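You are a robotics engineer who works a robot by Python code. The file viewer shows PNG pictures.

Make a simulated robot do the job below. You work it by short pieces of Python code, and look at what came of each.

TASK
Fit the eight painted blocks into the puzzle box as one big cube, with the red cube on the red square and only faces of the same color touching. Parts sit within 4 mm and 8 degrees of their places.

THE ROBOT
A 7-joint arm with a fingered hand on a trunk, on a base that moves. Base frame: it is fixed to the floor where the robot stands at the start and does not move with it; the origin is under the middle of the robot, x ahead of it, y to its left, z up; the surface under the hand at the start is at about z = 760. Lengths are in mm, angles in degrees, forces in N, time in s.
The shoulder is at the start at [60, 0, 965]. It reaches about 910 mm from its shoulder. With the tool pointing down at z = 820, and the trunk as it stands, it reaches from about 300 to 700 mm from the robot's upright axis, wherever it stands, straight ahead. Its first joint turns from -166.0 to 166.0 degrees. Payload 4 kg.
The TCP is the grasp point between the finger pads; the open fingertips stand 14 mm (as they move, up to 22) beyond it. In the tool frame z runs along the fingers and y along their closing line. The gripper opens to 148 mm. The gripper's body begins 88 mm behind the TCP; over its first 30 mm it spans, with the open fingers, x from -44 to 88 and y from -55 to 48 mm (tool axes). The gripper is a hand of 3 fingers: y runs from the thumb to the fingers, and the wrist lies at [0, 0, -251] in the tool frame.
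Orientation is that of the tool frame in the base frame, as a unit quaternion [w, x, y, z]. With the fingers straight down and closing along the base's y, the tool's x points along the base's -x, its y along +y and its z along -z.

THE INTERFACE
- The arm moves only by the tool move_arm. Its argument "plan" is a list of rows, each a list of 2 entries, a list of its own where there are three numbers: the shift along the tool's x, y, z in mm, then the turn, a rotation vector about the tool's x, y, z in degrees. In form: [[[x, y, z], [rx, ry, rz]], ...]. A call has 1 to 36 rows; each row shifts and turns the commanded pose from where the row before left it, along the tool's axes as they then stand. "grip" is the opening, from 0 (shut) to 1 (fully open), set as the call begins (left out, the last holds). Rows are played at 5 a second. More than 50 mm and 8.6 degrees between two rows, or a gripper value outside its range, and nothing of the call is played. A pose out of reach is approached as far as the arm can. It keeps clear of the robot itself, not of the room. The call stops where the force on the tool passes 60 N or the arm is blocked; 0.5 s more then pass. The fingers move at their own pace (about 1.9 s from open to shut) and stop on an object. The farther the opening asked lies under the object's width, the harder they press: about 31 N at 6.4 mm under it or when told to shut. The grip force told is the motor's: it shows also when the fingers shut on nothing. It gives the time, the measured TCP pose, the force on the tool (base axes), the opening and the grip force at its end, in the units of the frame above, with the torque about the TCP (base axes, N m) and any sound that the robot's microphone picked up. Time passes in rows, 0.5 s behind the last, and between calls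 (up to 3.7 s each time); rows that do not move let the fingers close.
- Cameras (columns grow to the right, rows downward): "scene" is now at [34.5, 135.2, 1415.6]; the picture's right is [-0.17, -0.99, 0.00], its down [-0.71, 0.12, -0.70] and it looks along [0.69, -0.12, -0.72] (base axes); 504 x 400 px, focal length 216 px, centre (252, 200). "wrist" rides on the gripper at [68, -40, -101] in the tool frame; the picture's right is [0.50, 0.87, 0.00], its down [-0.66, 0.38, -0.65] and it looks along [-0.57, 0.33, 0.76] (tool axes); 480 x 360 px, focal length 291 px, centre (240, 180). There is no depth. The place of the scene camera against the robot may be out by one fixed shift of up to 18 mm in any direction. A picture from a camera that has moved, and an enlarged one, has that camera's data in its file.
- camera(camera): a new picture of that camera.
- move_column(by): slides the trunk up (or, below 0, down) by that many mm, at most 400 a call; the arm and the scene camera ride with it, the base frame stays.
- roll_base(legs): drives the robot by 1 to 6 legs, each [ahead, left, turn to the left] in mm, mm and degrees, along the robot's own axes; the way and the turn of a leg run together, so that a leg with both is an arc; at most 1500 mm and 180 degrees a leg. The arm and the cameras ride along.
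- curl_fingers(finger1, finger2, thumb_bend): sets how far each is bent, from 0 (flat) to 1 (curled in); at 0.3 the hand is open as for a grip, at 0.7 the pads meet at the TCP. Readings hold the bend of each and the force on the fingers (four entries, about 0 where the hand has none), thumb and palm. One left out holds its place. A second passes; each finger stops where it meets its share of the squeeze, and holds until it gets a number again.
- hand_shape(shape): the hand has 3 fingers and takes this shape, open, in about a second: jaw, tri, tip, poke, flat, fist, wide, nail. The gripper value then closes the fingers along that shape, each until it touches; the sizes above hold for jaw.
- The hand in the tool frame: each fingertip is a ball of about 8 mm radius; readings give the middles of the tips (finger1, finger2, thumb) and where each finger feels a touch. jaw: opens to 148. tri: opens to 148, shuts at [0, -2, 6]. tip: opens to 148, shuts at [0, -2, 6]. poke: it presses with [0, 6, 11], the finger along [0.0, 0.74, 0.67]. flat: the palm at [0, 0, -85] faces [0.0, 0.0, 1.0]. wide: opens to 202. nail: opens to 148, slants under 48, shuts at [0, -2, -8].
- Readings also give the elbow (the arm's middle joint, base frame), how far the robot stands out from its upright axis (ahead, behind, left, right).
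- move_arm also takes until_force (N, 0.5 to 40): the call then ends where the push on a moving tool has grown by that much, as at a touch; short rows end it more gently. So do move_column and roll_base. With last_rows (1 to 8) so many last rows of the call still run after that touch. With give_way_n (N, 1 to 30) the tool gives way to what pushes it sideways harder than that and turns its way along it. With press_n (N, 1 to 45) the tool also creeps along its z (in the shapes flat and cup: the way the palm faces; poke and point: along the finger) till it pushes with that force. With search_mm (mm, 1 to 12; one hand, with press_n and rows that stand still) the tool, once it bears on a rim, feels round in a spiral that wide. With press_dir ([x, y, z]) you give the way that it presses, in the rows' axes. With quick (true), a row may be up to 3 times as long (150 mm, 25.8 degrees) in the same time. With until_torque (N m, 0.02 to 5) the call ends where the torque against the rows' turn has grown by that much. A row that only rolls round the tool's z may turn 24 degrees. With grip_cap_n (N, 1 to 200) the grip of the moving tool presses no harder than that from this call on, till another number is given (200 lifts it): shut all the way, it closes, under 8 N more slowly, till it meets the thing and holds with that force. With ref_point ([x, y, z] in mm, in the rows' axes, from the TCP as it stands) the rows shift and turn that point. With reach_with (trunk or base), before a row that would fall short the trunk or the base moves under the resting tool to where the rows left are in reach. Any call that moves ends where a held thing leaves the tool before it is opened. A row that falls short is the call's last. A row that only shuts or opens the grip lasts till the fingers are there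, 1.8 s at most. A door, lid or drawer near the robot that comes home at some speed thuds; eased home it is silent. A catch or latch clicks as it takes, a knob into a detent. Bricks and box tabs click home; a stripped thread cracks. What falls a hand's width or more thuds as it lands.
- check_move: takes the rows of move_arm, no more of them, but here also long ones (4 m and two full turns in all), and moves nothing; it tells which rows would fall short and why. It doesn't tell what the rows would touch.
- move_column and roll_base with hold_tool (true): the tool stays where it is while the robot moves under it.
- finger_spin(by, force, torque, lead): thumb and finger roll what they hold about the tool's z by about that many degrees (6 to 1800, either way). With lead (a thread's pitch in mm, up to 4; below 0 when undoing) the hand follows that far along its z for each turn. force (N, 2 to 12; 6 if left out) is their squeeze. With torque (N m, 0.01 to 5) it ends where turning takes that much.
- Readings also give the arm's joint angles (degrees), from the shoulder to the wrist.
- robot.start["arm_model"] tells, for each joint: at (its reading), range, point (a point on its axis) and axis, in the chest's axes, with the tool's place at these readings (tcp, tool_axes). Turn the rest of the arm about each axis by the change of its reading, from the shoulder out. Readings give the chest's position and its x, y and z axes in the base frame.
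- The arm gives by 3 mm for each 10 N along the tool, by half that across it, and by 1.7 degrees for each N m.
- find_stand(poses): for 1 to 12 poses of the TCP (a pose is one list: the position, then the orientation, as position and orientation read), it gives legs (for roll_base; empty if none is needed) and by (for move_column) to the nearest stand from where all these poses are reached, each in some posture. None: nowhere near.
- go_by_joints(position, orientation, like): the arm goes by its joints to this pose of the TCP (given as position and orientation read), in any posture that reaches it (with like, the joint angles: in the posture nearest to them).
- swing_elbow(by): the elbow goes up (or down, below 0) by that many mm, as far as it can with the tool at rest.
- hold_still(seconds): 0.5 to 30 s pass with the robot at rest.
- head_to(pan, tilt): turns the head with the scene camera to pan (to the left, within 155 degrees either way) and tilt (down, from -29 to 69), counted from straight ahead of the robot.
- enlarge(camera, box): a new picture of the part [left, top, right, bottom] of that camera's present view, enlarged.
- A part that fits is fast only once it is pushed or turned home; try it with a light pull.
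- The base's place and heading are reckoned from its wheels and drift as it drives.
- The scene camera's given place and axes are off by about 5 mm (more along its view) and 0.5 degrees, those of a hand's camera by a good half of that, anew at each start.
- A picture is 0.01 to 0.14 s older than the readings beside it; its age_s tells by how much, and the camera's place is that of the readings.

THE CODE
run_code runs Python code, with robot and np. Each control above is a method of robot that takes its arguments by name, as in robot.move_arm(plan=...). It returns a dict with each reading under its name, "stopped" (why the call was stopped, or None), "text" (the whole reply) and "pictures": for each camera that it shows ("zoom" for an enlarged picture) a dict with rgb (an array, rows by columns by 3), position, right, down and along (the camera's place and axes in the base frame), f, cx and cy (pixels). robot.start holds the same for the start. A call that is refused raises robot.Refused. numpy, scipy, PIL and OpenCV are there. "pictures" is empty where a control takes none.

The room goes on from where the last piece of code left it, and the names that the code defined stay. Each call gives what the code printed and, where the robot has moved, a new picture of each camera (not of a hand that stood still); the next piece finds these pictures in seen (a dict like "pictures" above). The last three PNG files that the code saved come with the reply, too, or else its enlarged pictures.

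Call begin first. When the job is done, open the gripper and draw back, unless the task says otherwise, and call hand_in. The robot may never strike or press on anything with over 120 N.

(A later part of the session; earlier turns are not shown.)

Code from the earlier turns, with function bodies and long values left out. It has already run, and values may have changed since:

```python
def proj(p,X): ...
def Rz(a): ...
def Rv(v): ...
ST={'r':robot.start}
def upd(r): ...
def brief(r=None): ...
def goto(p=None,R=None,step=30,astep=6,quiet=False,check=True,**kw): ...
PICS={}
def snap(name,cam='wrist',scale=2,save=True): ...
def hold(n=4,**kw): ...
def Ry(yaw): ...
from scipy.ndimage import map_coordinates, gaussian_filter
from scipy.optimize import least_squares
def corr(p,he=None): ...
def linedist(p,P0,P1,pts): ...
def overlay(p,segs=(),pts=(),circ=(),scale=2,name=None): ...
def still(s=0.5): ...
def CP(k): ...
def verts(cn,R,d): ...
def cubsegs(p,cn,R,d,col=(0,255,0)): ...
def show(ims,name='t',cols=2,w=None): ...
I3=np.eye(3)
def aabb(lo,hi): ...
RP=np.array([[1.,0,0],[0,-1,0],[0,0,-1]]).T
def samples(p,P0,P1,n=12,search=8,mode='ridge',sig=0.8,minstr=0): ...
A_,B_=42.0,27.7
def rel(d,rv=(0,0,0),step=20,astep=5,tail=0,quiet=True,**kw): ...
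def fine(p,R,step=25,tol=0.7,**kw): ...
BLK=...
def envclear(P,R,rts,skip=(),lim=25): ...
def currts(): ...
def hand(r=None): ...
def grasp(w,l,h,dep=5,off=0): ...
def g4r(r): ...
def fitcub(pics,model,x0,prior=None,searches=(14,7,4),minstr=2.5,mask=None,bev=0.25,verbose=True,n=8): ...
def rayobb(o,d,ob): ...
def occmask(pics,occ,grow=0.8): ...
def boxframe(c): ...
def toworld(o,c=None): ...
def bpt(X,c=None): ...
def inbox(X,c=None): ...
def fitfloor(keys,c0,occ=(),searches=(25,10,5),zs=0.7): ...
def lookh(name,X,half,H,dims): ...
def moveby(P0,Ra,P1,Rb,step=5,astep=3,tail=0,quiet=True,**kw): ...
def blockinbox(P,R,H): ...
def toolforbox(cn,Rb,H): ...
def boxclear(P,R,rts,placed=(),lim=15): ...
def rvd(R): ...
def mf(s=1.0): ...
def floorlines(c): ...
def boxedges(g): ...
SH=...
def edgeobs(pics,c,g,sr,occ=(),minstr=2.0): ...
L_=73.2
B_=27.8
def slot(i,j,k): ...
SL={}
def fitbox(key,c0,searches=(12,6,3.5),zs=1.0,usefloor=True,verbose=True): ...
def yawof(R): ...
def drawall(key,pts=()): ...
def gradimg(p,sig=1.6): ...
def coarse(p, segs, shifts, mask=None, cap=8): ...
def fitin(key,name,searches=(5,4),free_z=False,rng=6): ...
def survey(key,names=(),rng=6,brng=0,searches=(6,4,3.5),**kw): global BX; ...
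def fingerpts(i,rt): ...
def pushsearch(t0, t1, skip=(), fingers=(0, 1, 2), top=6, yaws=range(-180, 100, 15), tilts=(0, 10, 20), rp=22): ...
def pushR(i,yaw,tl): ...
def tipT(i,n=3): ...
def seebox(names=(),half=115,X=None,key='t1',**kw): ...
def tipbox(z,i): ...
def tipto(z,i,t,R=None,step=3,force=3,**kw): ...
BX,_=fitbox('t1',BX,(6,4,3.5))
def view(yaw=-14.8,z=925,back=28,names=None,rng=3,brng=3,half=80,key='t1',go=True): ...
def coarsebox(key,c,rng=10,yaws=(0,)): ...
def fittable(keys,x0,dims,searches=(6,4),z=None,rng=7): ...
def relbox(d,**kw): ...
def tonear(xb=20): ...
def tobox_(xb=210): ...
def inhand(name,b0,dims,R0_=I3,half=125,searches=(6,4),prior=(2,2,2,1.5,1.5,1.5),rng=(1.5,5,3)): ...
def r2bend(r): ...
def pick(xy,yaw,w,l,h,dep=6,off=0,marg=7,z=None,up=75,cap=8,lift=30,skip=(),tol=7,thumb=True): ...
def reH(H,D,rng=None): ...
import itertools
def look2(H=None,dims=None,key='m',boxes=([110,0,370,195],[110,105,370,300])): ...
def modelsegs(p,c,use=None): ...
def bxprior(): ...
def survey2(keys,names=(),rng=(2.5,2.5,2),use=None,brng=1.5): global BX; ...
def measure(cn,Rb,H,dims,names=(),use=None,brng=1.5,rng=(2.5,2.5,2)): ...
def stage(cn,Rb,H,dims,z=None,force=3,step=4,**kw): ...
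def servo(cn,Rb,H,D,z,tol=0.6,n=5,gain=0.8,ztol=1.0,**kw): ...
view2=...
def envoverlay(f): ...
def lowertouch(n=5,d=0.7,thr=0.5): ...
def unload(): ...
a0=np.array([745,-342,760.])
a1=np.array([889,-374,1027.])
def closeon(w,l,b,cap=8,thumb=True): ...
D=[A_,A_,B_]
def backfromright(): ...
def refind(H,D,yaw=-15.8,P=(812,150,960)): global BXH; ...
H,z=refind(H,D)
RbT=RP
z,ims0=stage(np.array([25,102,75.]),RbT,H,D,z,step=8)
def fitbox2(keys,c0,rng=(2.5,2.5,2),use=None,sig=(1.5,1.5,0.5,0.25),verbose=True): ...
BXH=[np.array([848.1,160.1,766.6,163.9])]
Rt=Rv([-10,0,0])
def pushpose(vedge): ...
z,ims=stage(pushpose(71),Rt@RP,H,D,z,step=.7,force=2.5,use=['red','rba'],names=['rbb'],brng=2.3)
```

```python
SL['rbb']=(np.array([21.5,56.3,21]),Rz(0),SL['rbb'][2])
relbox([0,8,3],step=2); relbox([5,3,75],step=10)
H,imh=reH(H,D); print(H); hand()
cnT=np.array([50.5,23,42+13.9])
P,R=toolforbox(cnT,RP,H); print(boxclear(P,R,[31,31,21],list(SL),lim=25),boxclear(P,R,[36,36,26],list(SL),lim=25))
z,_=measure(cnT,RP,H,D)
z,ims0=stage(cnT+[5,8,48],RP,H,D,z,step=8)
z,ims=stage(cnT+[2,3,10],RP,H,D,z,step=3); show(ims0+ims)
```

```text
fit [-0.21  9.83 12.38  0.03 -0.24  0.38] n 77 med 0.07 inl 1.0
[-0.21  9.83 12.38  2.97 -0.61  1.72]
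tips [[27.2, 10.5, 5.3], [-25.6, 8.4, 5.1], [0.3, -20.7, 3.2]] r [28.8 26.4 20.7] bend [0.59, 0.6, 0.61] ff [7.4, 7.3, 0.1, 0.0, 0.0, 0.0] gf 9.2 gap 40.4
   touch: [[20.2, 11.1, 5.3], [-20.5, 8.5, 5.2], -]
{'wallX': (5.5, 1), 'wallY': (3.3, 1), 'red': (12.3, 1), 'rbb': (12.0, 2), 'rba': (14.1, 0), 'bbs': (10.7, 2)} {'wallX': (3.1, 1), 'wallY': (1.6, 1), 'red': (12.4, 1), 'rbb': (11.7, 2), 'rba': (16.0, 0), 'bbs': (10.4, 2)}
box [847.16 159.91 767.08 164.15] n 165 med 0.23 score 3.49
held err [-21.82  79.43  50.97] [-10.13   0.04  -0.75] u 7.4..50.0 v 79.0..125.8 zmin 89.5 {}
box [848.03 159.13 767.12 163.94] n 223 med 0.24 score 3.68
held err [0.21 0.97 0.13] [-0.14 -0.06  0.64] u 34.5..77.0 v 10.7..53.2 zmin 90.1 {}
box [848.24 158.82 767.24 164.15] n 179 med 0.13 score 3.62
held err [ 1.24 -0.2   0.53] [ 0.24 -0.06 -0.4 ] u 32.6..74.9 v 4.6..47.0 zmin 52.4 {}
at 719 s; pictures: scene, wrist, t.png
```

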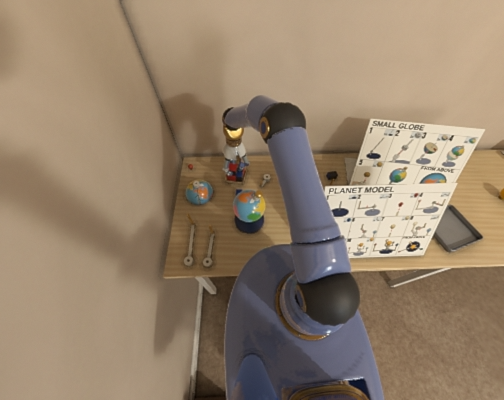

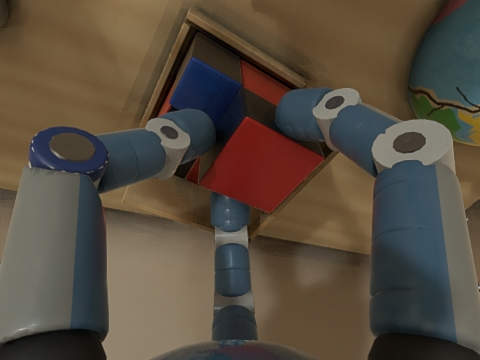

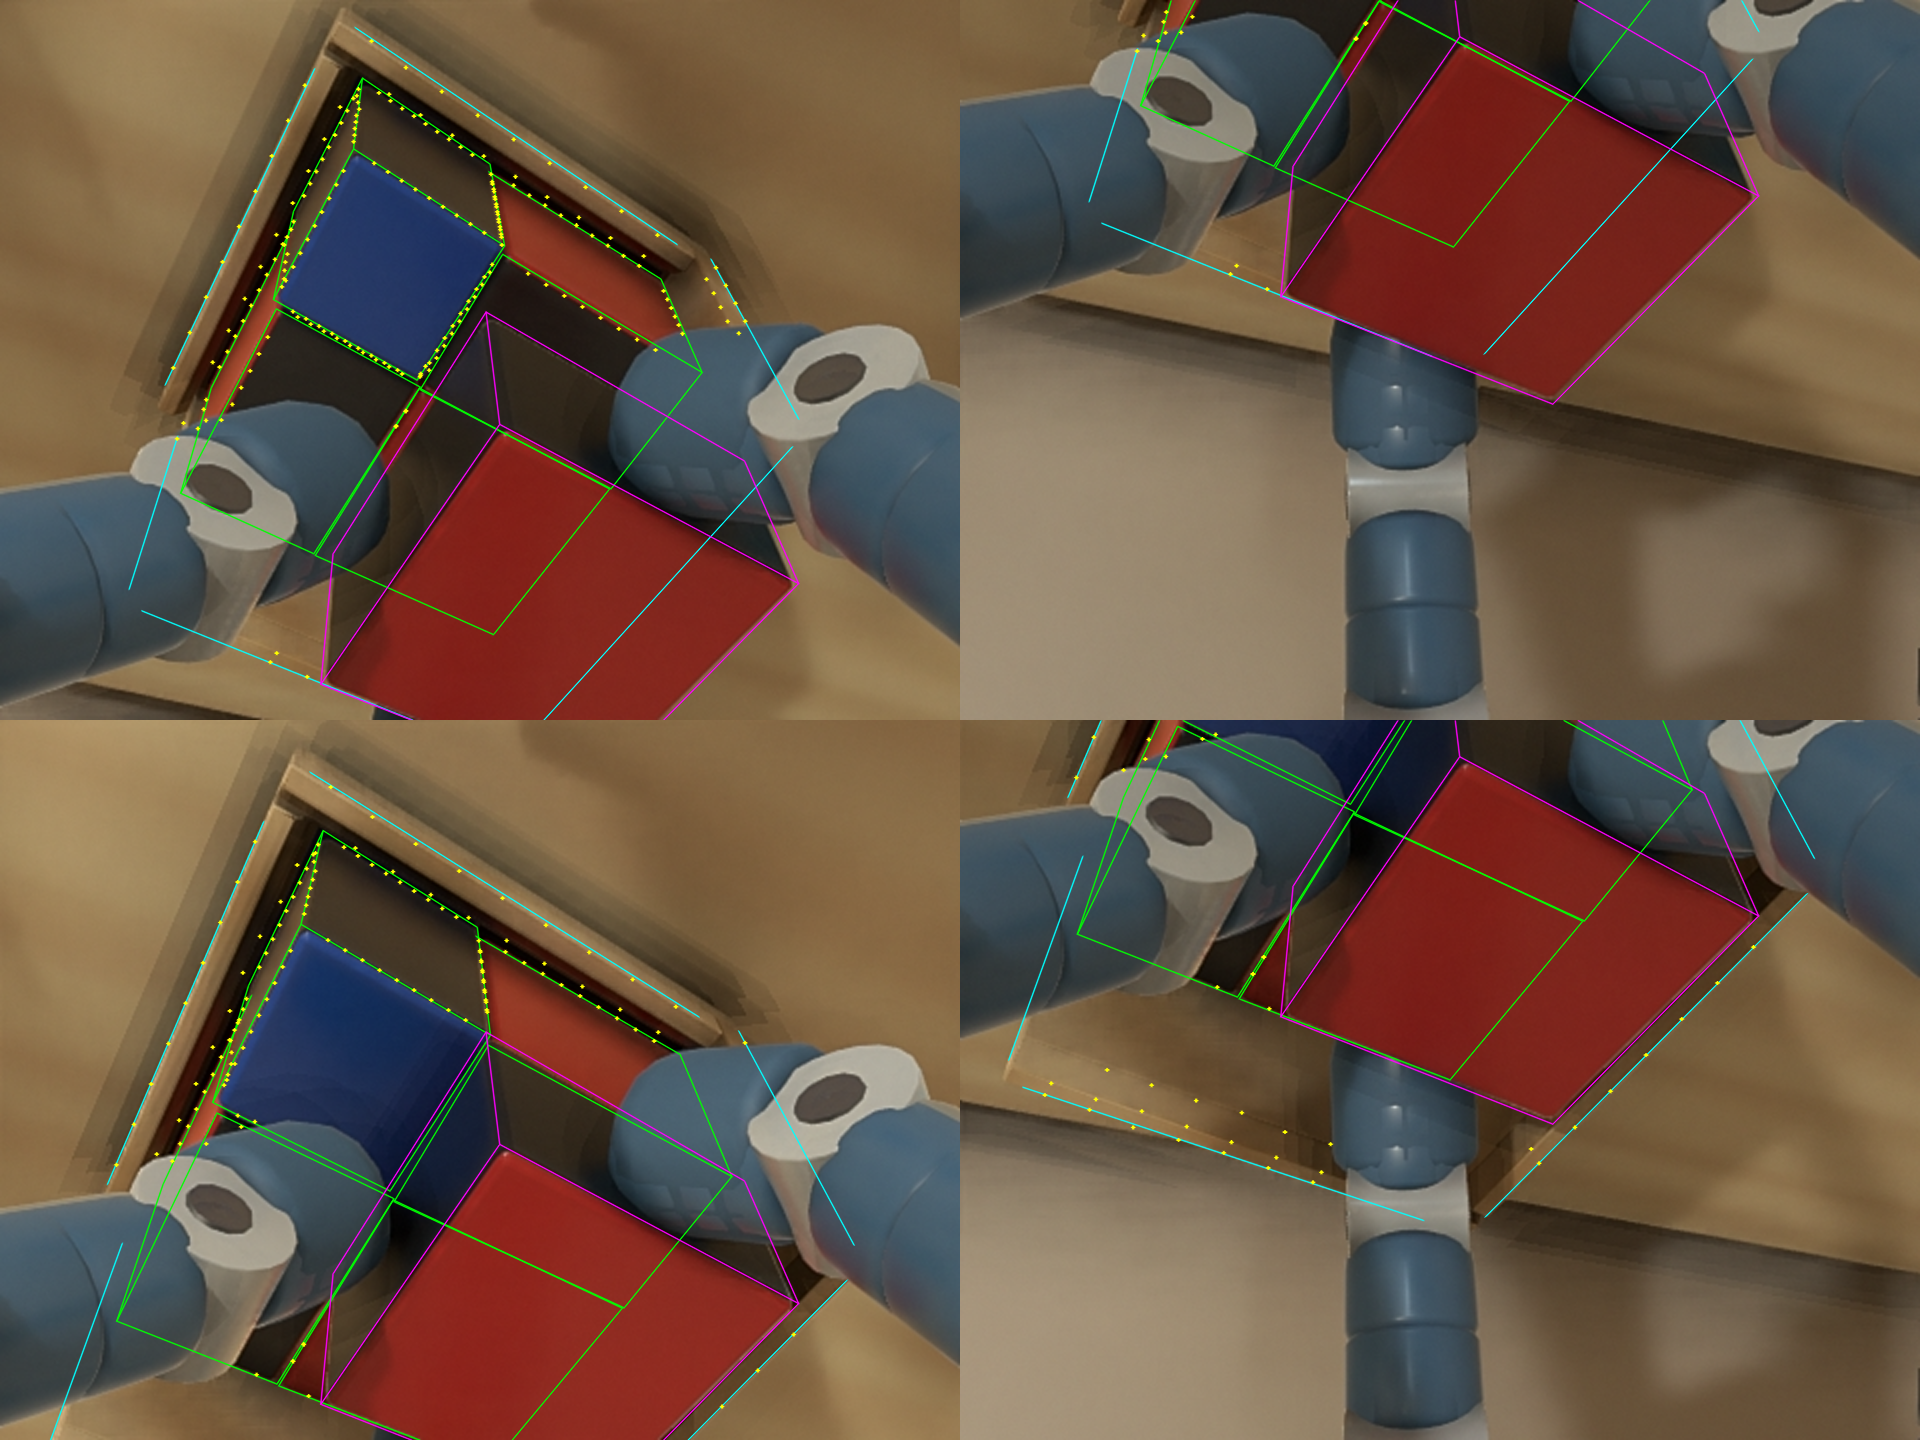

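```python
cnT=np.array([51.5,23.8,42+13.9])
z,ims=servo(cnT+[0,0,4],RP,H,D,z,tol=.9,n=2)
lowertouch(9,.8,.6)
z,ims=measure(cnT,RP,H,D); hand()
cb,Rm=blockinbox(*z['tool'],H)
if abs(cb[2]-cnT[2])<2.5:
    hold(3,grip=0,grip_cap_n=4)
    r=upd(robot.curl_fingers(finger1=0.555,finger2=0.555,thumb_bend=0.59)); brief(); hand(); print(mf())
    SL['rbt']=(np.array([cb[0],cb[1],42+B_/2]),I3,np.array([A_,A_,B_]))
    relbox([0,0.5,20],step=3,until_force=3); relbox([3,3,40],step=12)
    hold(5,grip=0.8,grip_cap_n=8)
    ims+=view2(use=['red','rbb','rba','bbs'],z=945,back=30,brng=3,names=['rbt','bbs','rbb'])
show(ims,cols=3,w=1920)
```

```text
box [848.41 159.56 766.69 164.25] n 189 med 0.13 score 3.58
held err [-0.02  0.36  1.12] [ 0.24 -0.01  0.04] u 30.5..72.5 v 3.1..45.2 zmin 47.0 {}
box [846.9  158.83 765.45 164.23] n 169 med 0.12 score 3.58
held err [-0.37 -0.93  0.18] [-0.25  0.45 -0.06] u 30.0..72.3 v 1.8..44.0 zmin 45.9 {'wallY': (6.7, 1)}
touch [-0.29  0.09  0.06]
box [848.18 159.56 766.23 164.22] n 199 med 0.13 score 3.56
held err [ 0.03 -0.65  3.06] [-0.3   0.37  0.05] u 30.4..72.6 v 2.1..44.2 zmin 44.8 {'wallY': (6.5, 1)}
tips [[27.2, 10.5, 5.3], [-25.6, 8.4, 5.1], [0.3, -20.7, 3.2]] r [28.8 26.4 20.7] bend [0.59, 0.6, 0.61] ff [7.4, 7.4, 0.1, 0.0, 0.0, 0.0] gf 9.0 gap 40.4
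   touch: [[21.2, 10.9, 4.9], [-20.7, 9.5, 5.4], -]
at 732 s; pictures: scene, wrist, t.png
```

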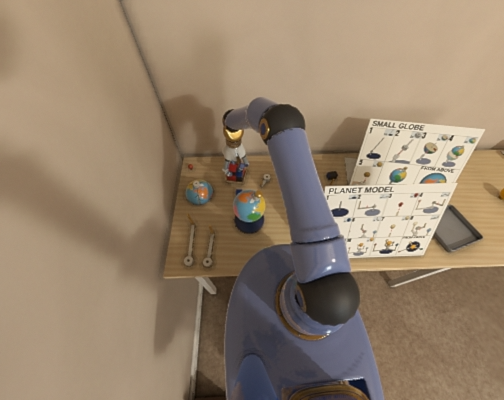

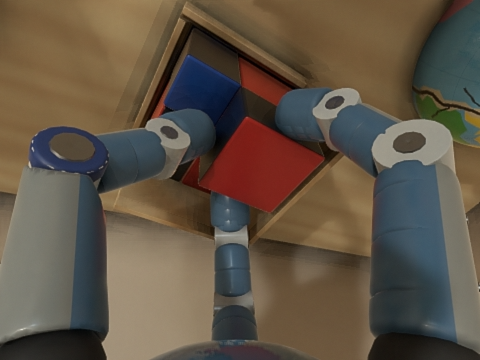

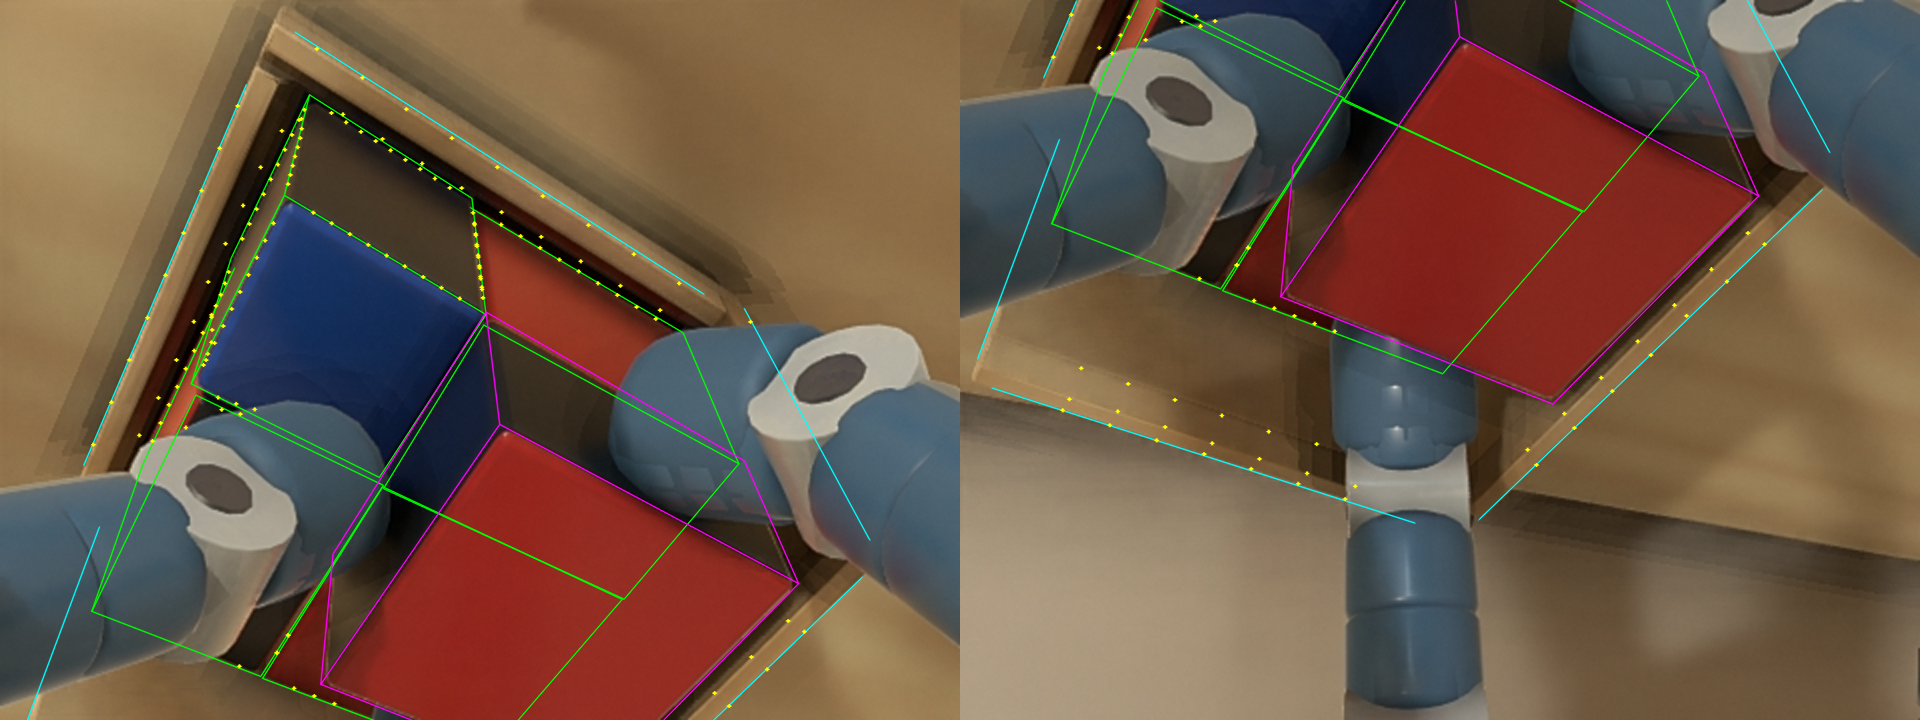

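```python
def lowertouch(n=5,d=0.7,thr=0.8):
    for i in range(n):
        rel([0,0,-d]); f=mf(.8)
        if f[2]>thr: print('touch',i,f); return True
    print('no touch',f); return False
ok=lowertouch(8,.7)
z,ims=measure(cnT,RP,H,D); hand()
cb,Rm=blockinbox(*z['tool'],H)
if ok and abs(cb[2]-cnT[2])<2.8:
    hold(3,grip=0,grip_cap_n=4)
    r=upd(robot.curl_fingers(finger1=0.555,finger2=0.555,thumb_bend=0.59)); brief(); hand(); print(mf())
    SL['rbt']=(np.array([cb[0],cb[1],42+B_/2]),I3,np.array([A_,A_,B_]))
    relbox([0,0.5,20],step=3,until_force=3); relbox([3,3,40],step=12)
    hold(5,grip=0.8,grip_cap_n=8)
    ims=view2(use=['red','rbb','rba','bbs'],z=945,back=30,brng=3,names=['rbt','bbs','rbb'])
show(ims)
```

```text
touch 4 [ 0.35 -0.08  1.7 ]
box [848.69 158.94 767.13 164.22] n 205 med 0.13 score 3.54
held err [ 0.43 -1.11  0.28] [-0.39  0.39 -0.05] u 30.8..73.0 v 1.6..43.8 zmin 42.0 {'wallY': (5.1, 1)}
tips [[27.2, 10.5, 5.3], [-25.6, 8.4, 5.1], [0.3, -20.7, 3.2]] r [28.8 26.4 20.7] bend [0.59, 0.6, 0.61] ff [7.5, 7.9, 0.0, 0.0, 0.1, 0.0] gf 8.9 gap 40.4
   touch: [[20.5, 11.4, 5.4], [-21.3, 9.5, 5.1], -]
t 746.4 stop None p [842.5, 171.1, 832.0] y [0.24 0.97 0.06] z [ 0.01  0.06 -1.  ] F [-0.2, -0.1, 0.1] gap 39.7 gf 0.1 J [-7.3, 62.8, 14.5, 67.7, -13.0, 49.6, -54.0]
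tips [[31.5, 16.5, 6.5], [-31.5, 17.1, 6.4], [-0.1, -27.5, 5.7]] r [35.5 35.8 27.5] bend [0.55, 0.55, 0.59] ff [0.0, 0.0, 0.0, 0.0, 0.0, 0.0] gf 0.1 gap 39.7
[-0.04  0.24  0.33]
box [848.7  158.67 767.49 164.09] n 304 med 0.16 score 3.74
rbt u 31.3..73.3 v 0.1..42.1 yaw 0.2 z 42.0 n 94 inl 0.96
bbs u 43.7..71.5 v 43.4..71.2 yaw -0.4 z 0.0 n 90 inl 0.84
rbb u 0.6..42.6 v 43.2..71.0 yaw -0.9 z 0.0 n 64 inl 0.86
at 755 s; pictures: scene, wrist, t.png
```

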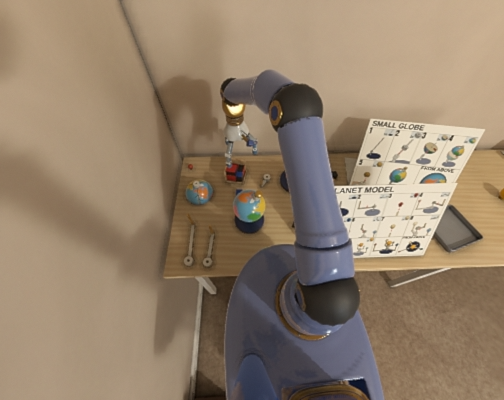

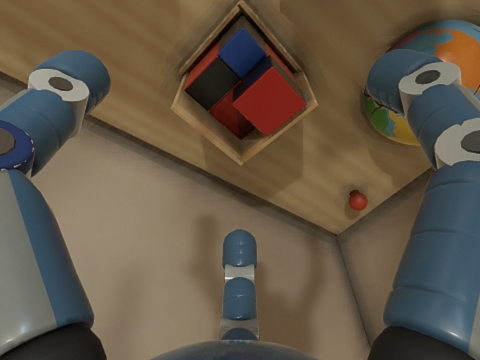

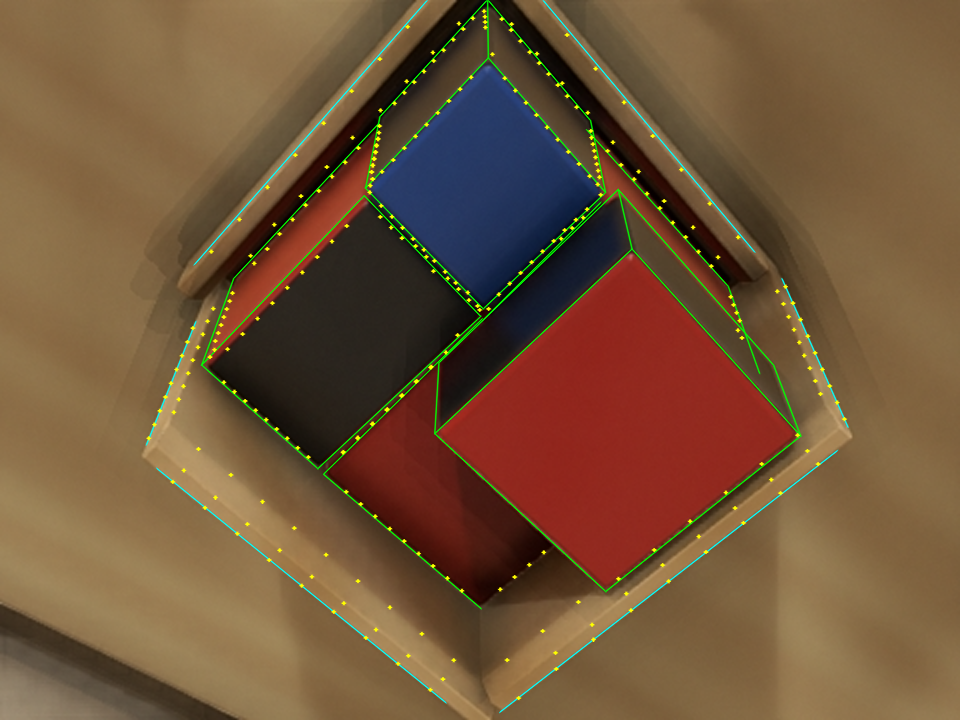

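```python
goto([815,160,985],Ry(-106),quiet=True)
upd(robot.curl_fingers(finger1=0.04,finger2=0.04,thumb_bend=0.58)); still(6); hand()
RPu=pushR(2,-105.9,10)
for t in ([88,21,60],[50,21,60]):
    P=bpt(t)-RPu@tipT(2); print(boxclear(P,RPu,currts(),['red','rba','bbs','rbb'],25),envclear(P,RPu,currts(),skip=('box',)))
P=bpt([90,22,105])-RPu@tipT(2)
fine(P,RPu,step=15,tol=2)
def see(names=(),use=None,brng=2,boxes=([130,0,390,195],[130,105,390,300])):
    ks=look2(boxes=boxes); ims=survey2(ks,names,use=use,brng=brng); return PICS[ks[0]],ims
z,ims0=see(); print(tipbox(z,2))
tipto(z,2,[87,21.5,60],RPu,step=4)
z,ims=see(); print(tipbox(z,2)); hand(); show(ims0+ims)
```

```text
tips [[95.8, 55.3, -12.5], [-96.3, 54.9, -11.9], [0.6, -21.6, -6.9]] r [110.6 110.8  21.6] bend [0.04, 0.04, 0.57] ff [0.0, 0.1, 0.0, 0.0, 0.1, 0.0] gf 0.1 gap 108.7
{'wallY': (13.8, 2), 'rba': (8.4, 2), 'bbs': (18.6, 2)} {}
{'wallY': (11.7, 2), 'red': (-0.5, 2), 'rba': (-2.7, 2), 'bbs': (13.9, 2), 'rbb': (14.6, 2)} {}
fine err [-0.77  0.53 -0.67] [ 0.28  0.27 -0.41] J [-25.5, 52.8, -7.9, 80.7, 1.0, 38.9, 36.2]
box [847.78 157.94 765.67 164.31] n 297 med 0.13 score 3.59
[ 89.77  21.57 109.18]
box [848.55 158.66 766.58 164.29] n 237 med 0.09 score 3.6
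[85.2  21.97 58.6 ]
tips [[95.8, 55.3, -12.5], [-96.3, 54.9, -11.9], [0.3, -19.4, -9.7]] r [110.6 110.8  19.4] bend [0.04, 0.04, 0.58] ff [0.0, 0.0, 0.0, 0.1, 0.0, 0.0] gf 0.0 gap 106.5
at 776 s; pictures: scene, wrist, t.png
```

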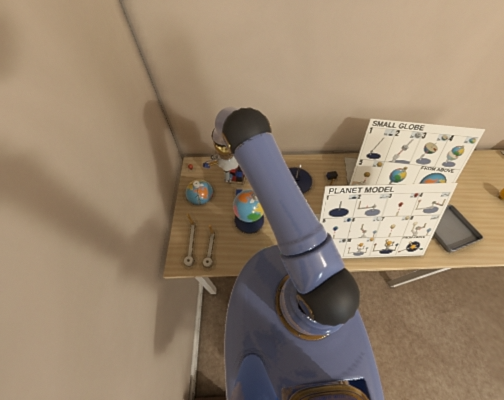

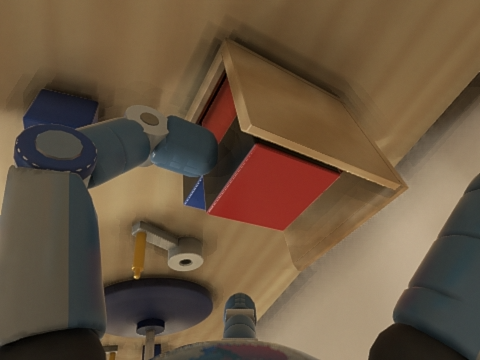

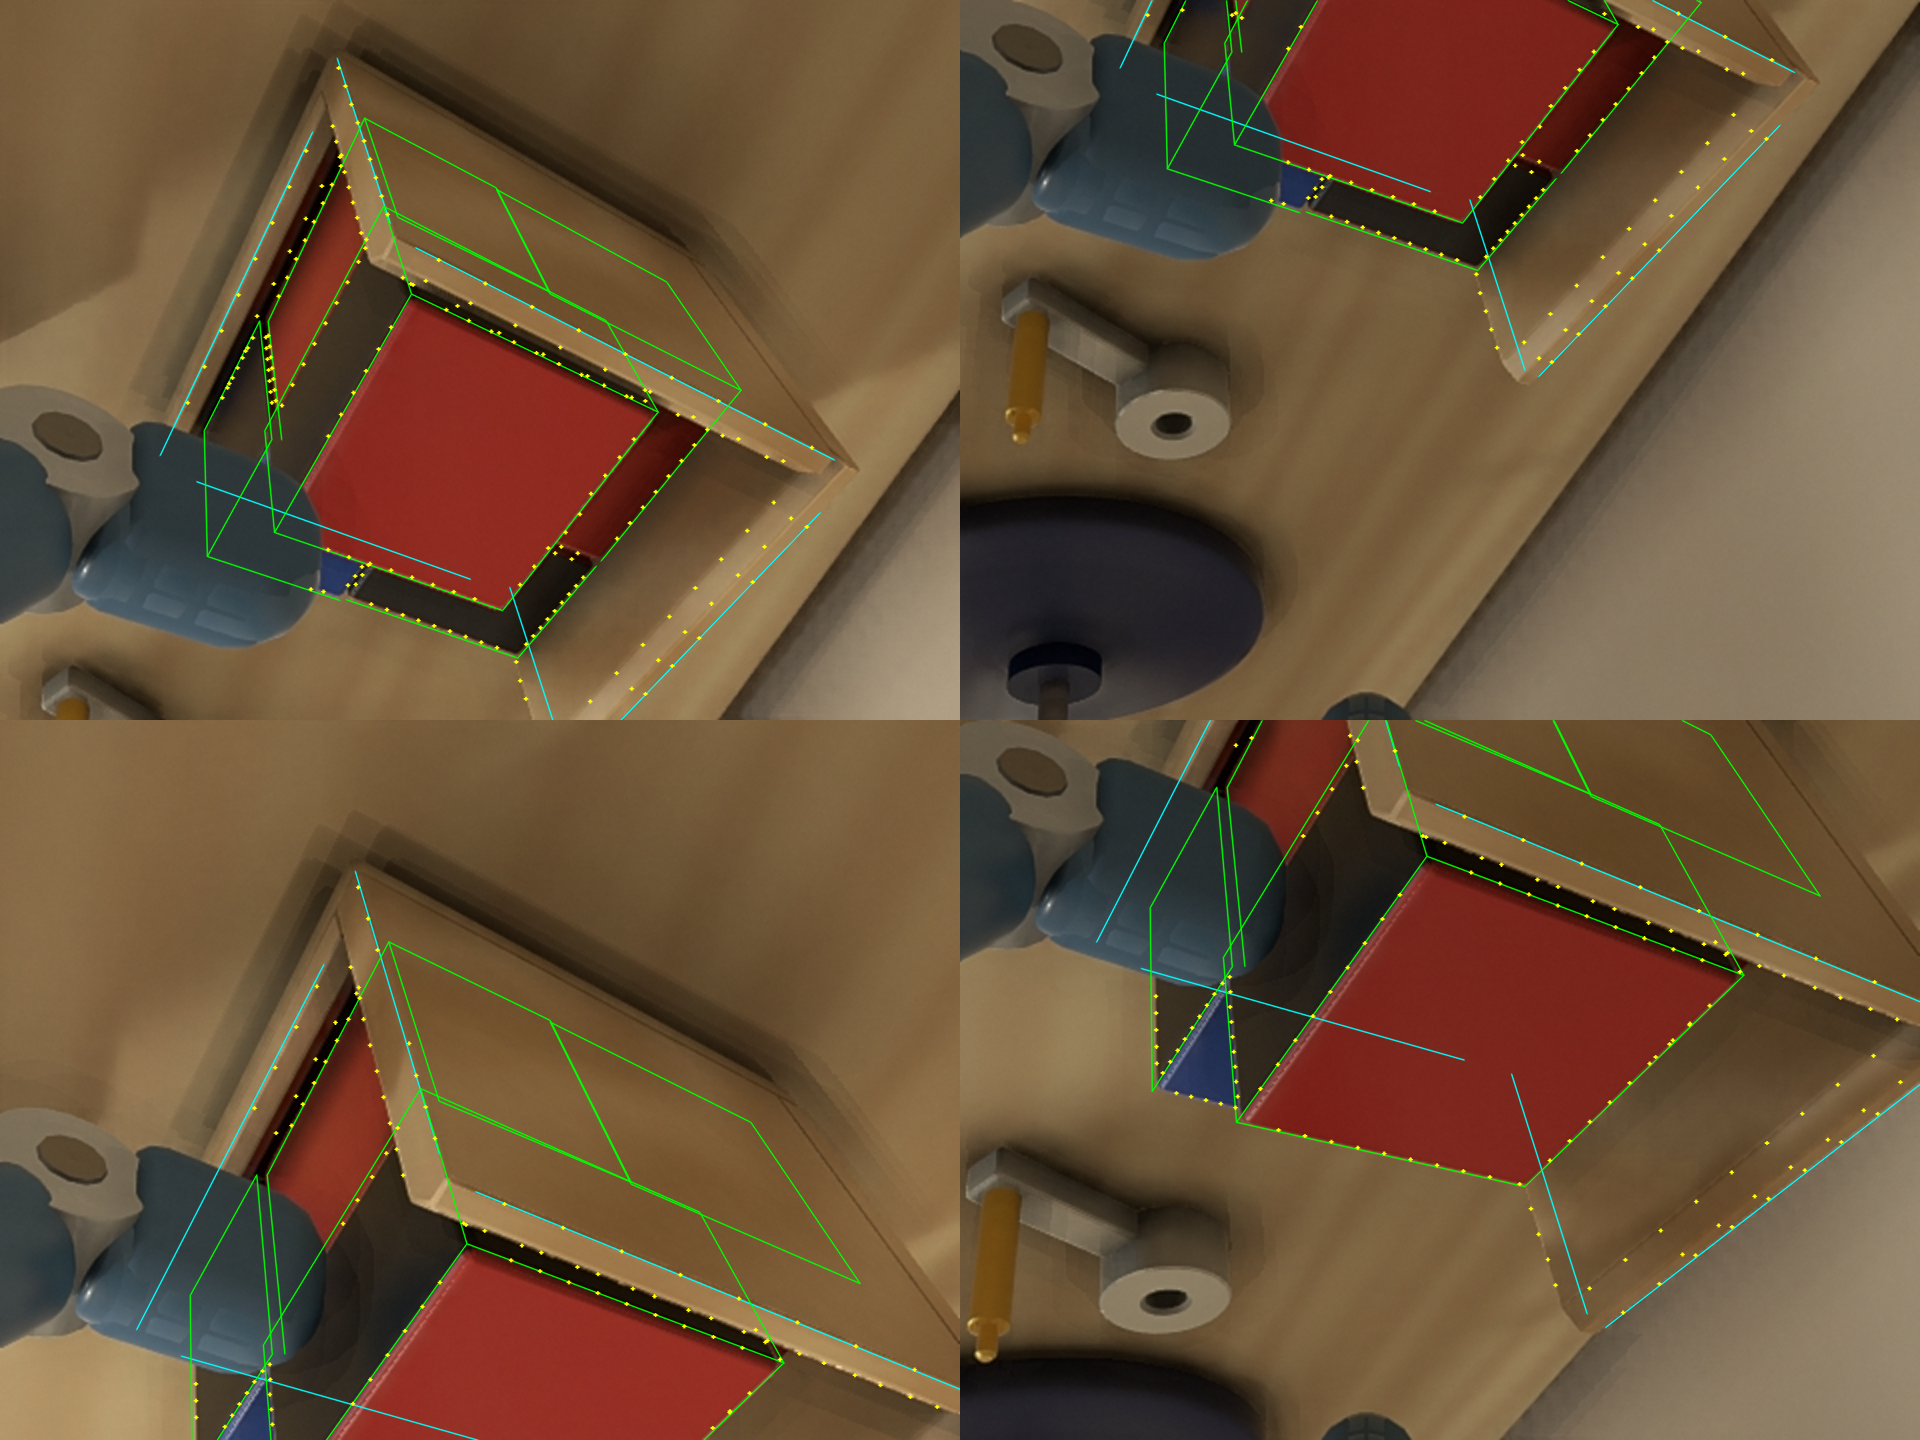

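```python
def shift(n,d): SL[n]=(SL[n][0]+np.array(d,float),*SL[n][1:])
lay1=['red','rba','rbb','bbs']
relbox([-19,0,1.5],step=1.5,until_force=3); shift('rbt',[-15,0,0])
z,ims0=see(['rbt'],use=lay1,brng=4); print(tipbox(z,2),mf())
du=SL['rbt'][0][0]-21-4
relbox([-du,0,0],step=1.5,until_force=3); shift('rbt',[-du,0,0])
z,ims=see(['rbt'],use=lay1,brng=3); print(tipbox(z,2),mf()); show(ims0[1:]+ims[1:])
```

```text
box [847.59 158.61 766.54 164.23] n 136 med 0.09 score 3.42
rbt u 14.5..56.5 v 0.8..42.8 yaw -0.2 z 42.0 n 52 inl 1.0
[66.15 21.43 61.53] [-0.18  0.17  0.22]
box [847.92 158.38 765.4  164.26] n 153 med 0.09 score 3.02
rbt u 3.4..45.4 v 0.8..42.8 yaw -0.4 z 42.0 n 52 inl 1.0
[54.   21.89 62.54] [-0.17 -0.12  0.23]
at 784 s; pictures: scene, wrist, t.png
```

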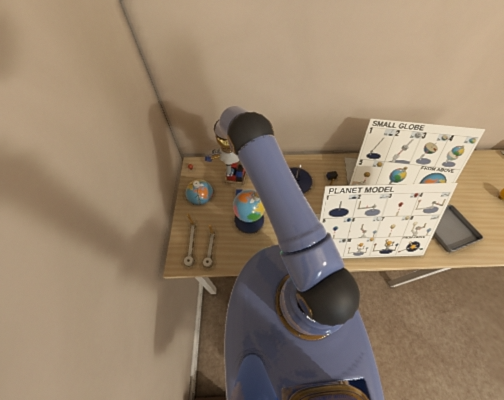

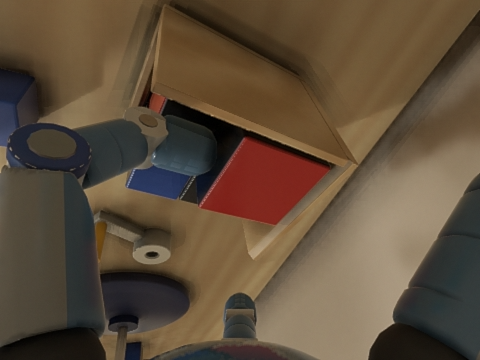

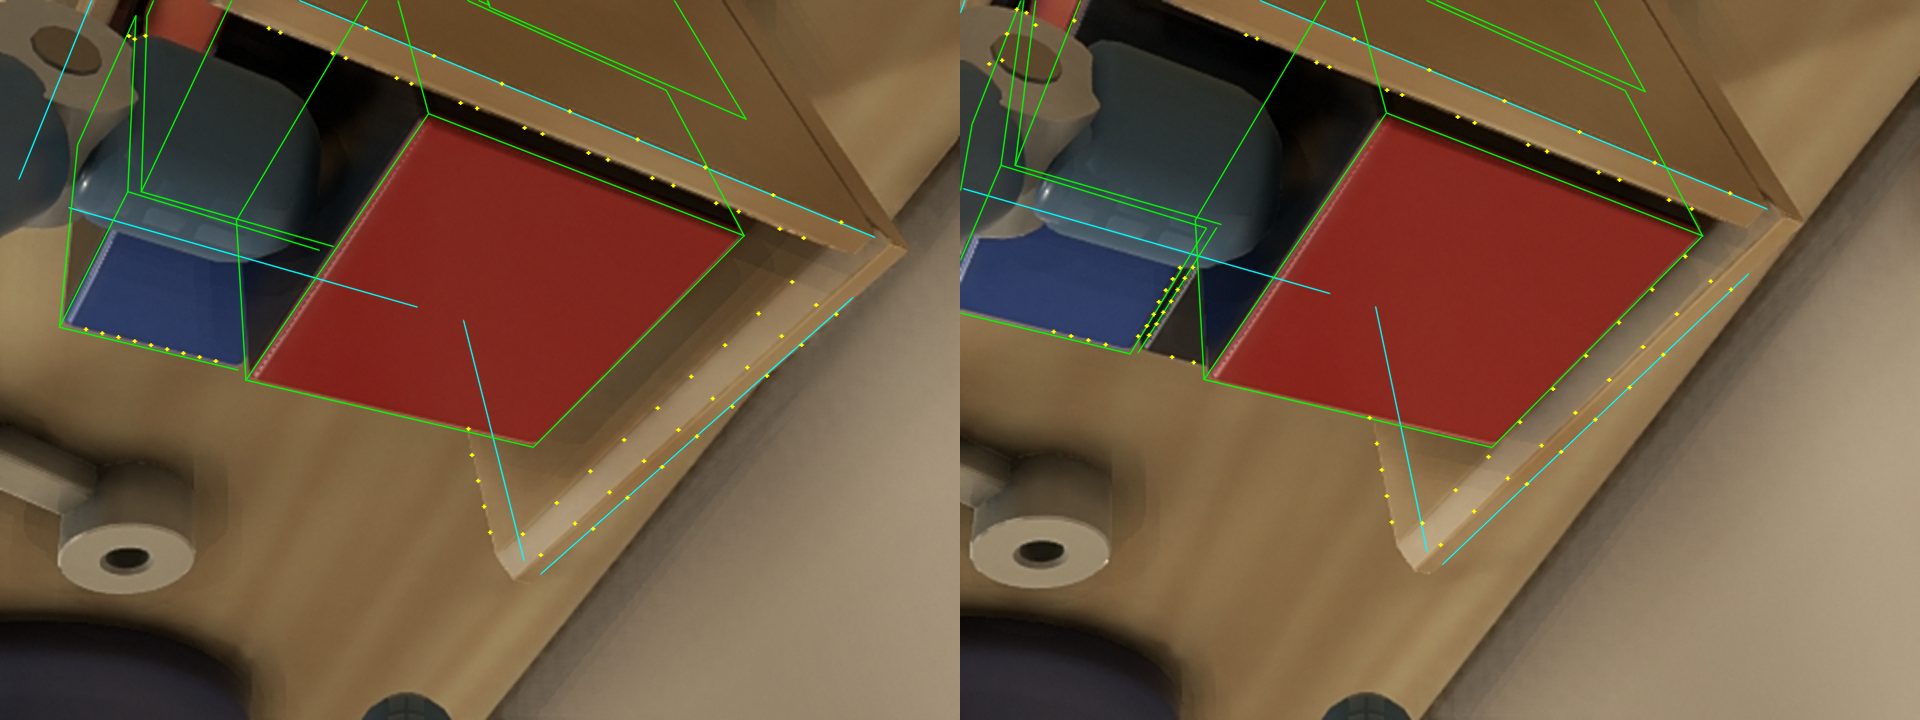

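```python
relbox([-2.7,0,0],step=.7,until_force=2.5); shift('rbt',[-2.7,0,0])
z,ims0=see(['rbt'],use=lay1,brng=1.5); print(tipbox(z,2),mf())
if SL['rbt'][0][0]-21>1.4:
    du=SL['rbt'][0][0]-21-.7; relbox([-du,0,0],step=.7,until_force=2.5); shift('rbt',[-du,0,0])
relbox([8,2,2],step=3); relbox([4,4,65],step=12); hold(6,grip=0.8)
ims=view2(use=lay1,z=945,back=30,brng=1.5,names=['rbt','bbs','rbb','rba']); show(ims0[1:]+ims)
```

```text
box [847.05 157.84 765.52 164.69] n 150 med 0.11 score 2.89
rbt u 0.0..42.0 v 0.8..42.8 yaw -0.3 z 42.0 n 53 inl 1.0
[51.57 21.05 61.01] [ 0.17 -0.2  -0.07]
box [848.75 158.83 766.05 164.17] n 343 med 0.13 score 3.74
rbt u 0.2..42.2 v 0.2..42.2 yaw 0.9 z 42.0 n 94 inl 0.96
bbs u 43.7..71.5 v 43.4..71.2 yaw -0.5 z 0.0 n 91 inl 0.76
rbb u 0.7..42.7 v 43.3..71.1 yaw -0.7 z 0.0 n 64 inl 0.84
rba u 42.9..70.7 v 0.4..42.4 yaw -0.6 z 0.0 n 64 inl 0.89
at 796 s; pictures: scene, wrist, t.png
```

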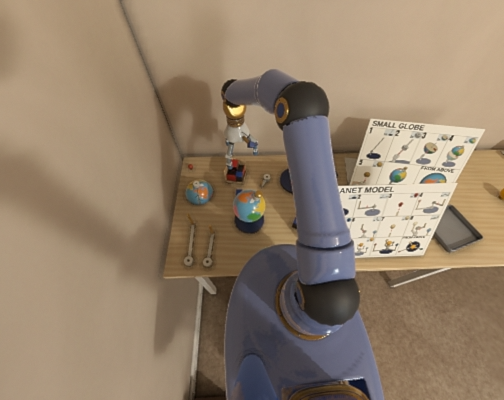

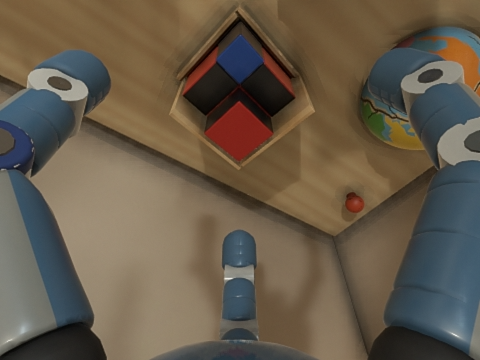

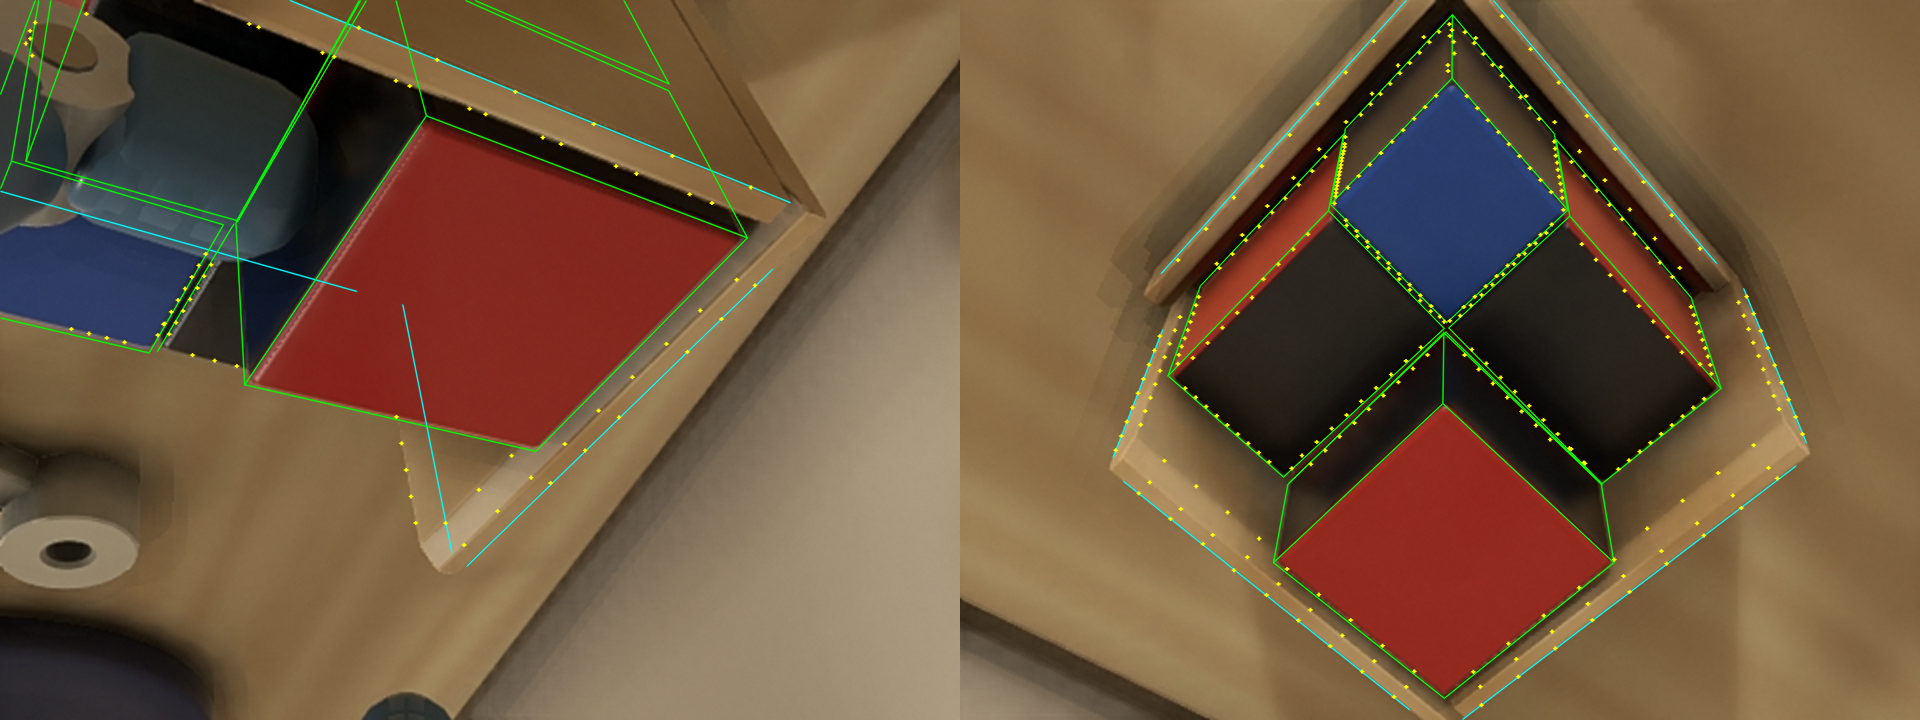

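```python
b,rts=grasp(A_,B_,B_,7)
for yaw in (-84,96):
    R=Ry(yaw); P=np.array([814.9,-282.5,774])-R@b
    print(yaw,[envclear(P+[0,0,dz],R,[39,39,39],skip=('BB3',)) for dz in (0,40,80,160)])
goto([800,140,1060],step=25,quiet=True); goto([700,100,1110],Ry(-84),quiet=True,grip=0.42)
bx,by,h=ST['r']['robot x, y, heading']
r=upd(robot.roll_base(legs=[[205-bx,-187-by,0]])); brief(); print(r['robot x, y, heading'])
goto([775,-250,1090],Ry(-84),step=20); goto([785,-262,990],step=15); still(.5); f=snap('f2',save=False)
p=corr(f)
show([overlay(p,cubsegs(p,*BLK['BB3'])+[(a0,a1),(np.array([757,-259,765.]),np.array([757,-259,817.]))])])
```

```text
-84 [{'table': (12.2, 0), 'board2': (24.8, 3), 'pin4': (14.7, 2), 'arm4': (12.7, 2)}, {'board2': (21.8, 1), 'pin4': (15.6, 2)}, {'board2': (18.1, 1)}, {}]
96 [{'table': (12.2, 0), 'board2': (12.2, 0)}, {'board2': (9.3, 0)}, {'board2': (2.0, 4)}, {'board2': (15.7, 4)}]
t 802.9 stop None p [686.3, -97.5, 1108.4] y [ 0.99  0.11 -0.  ] z [ 0. -0. -1.] F [0.2, 0.8, 0.0] gap 62.2 gf 0.1 J [-5.0, 15.7, 8.8, 97.1, -2.7, 67.4, 8.0]
[197.4, -189.6, -0.6]
t 805.2 stop None p [772.5, -251.7, 1089.2] y [ 0.99  0.11 -0.  ] z [-0. -0. -1.] F [-0.3, -0.3, 0.0] gap 62.2 gf 0.0 J [9.1, 30.4, 3.6, 78.1, -2.0, 71.7, -11.9]
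t 806.9 stop None p [786.9, -260.8, 989.3] y [ 0.99  0.11 -0.  ] z [-0. -0. -1.] F [0.3, 0.8, 0.3] gap 62.2 gf 0.1 J [9.5, 38.7, 3.1, 82.3, -2.5, 59.1, -12.3]
at 807 s; pictures: scene, wrist, t.png
```

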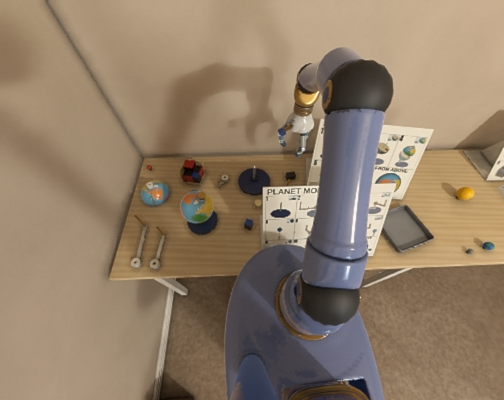

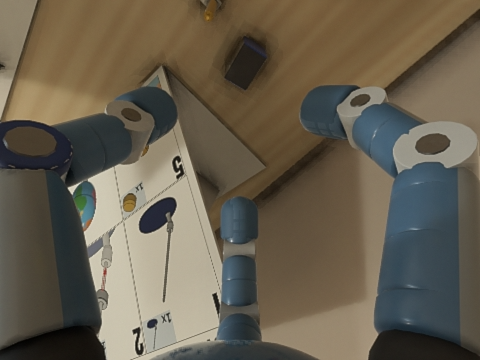

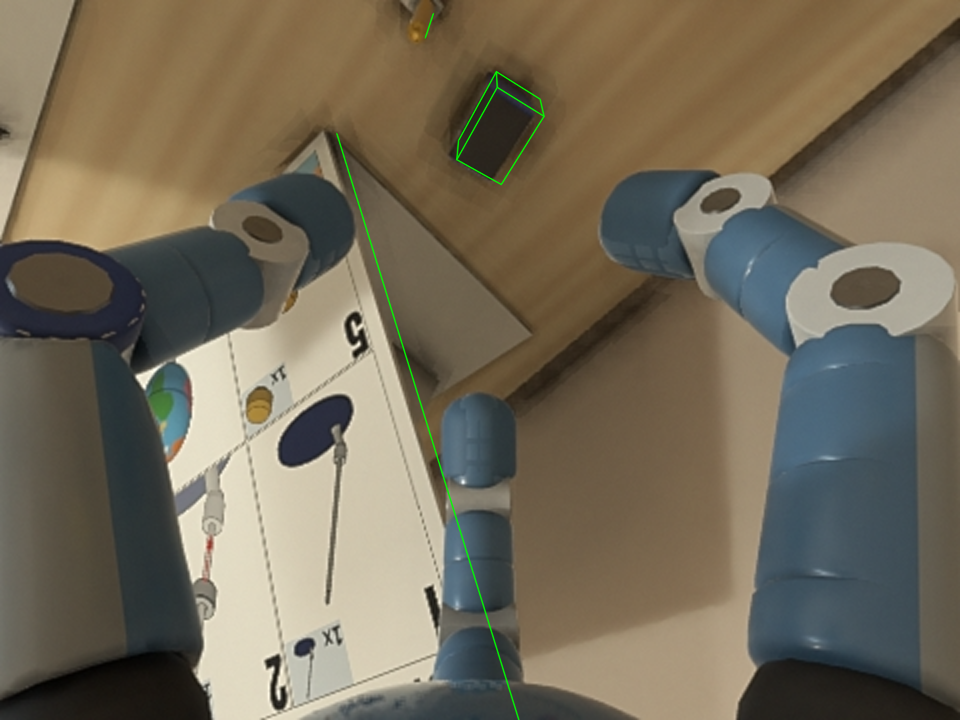

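```python
H=pick([812,-283],-84,A_,B_,B_,dep=7,off=-1.5,marg=5.5,skip=('BB3',),lift=20)
```

```text
clear {'table': (12.1, 0), 'board2': (24.0, 3), 'pin4': (15.4, 2), 'arm4': (13.0, 2)} {'board2': (18.9, 1), 'pin4': (16.2, 2)}
fine err [-0.11  0.6  -0.21] [ 0.05 -0.19 -0.03] J [11.4, 52.6, 2.4, 81.4, -2.9, 46.1, -14.4]
fit [ 808.7  -283.86  -84.59] n 76 med 0.1 inl 1.0
fit [ 809.74 -284.    -84.51] n 65 med 0.1 inl 1.0
fit [ 810.07 -284.1   -84.07] n 68 med 0.11 inl 0.94
at grasp err [-0.52  0.01  0.98]
tips [[26.4, 11.8, 5.0], [-26.8, 12.6, 4.9], [0.5, -27.8, 4.6]] r [28.8 29.5 27.8] bend [0.59, 0.58, 0.58] ff [4.2, 4.3, 0.0, 0.0, 0.0, 0.1] gf 6.0 gap 46.2
   touch: [[20.4, 12.0, 4.6], [-21.5, 12.6, 5.4], -]
tips [[25.6, 11.0, 4.7], [-27.0, 11.0, 4.9], [0.6, -23.8, 2.9]] r [27.7 28.9 23.8] bend [0.6, 0.59, 0.58] ff [6.6, 6.6, 0.1, 0.0, 0.1, 0.1] gf 9.0 gap 46.2
   touch: [[19.6, 10.8, 4.9], [-21.8, 11.1, 4.2], -]
tips [[25.6, 11.0, 4.7], [-27.0, 11.0, 4.9], [0.6, -23.8, 2.9]] r [27.7 28.9 23.8] bend [0.6, 0.59, 0.58] ff [6.5, 6.6, 0.0, 0.0, 0.0, 0.1] gf 9.0 gap 46.2
   touch: [[20.0, 10.5, 4.9], [-21.7, 10.6, 4.8], -]
fit [-1.1  10.7  10.8   3.76  1.56 -0.24] n 87 med 0.09 inl 0.98
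at 832 s; pictures: scene, wrist, t.png
```

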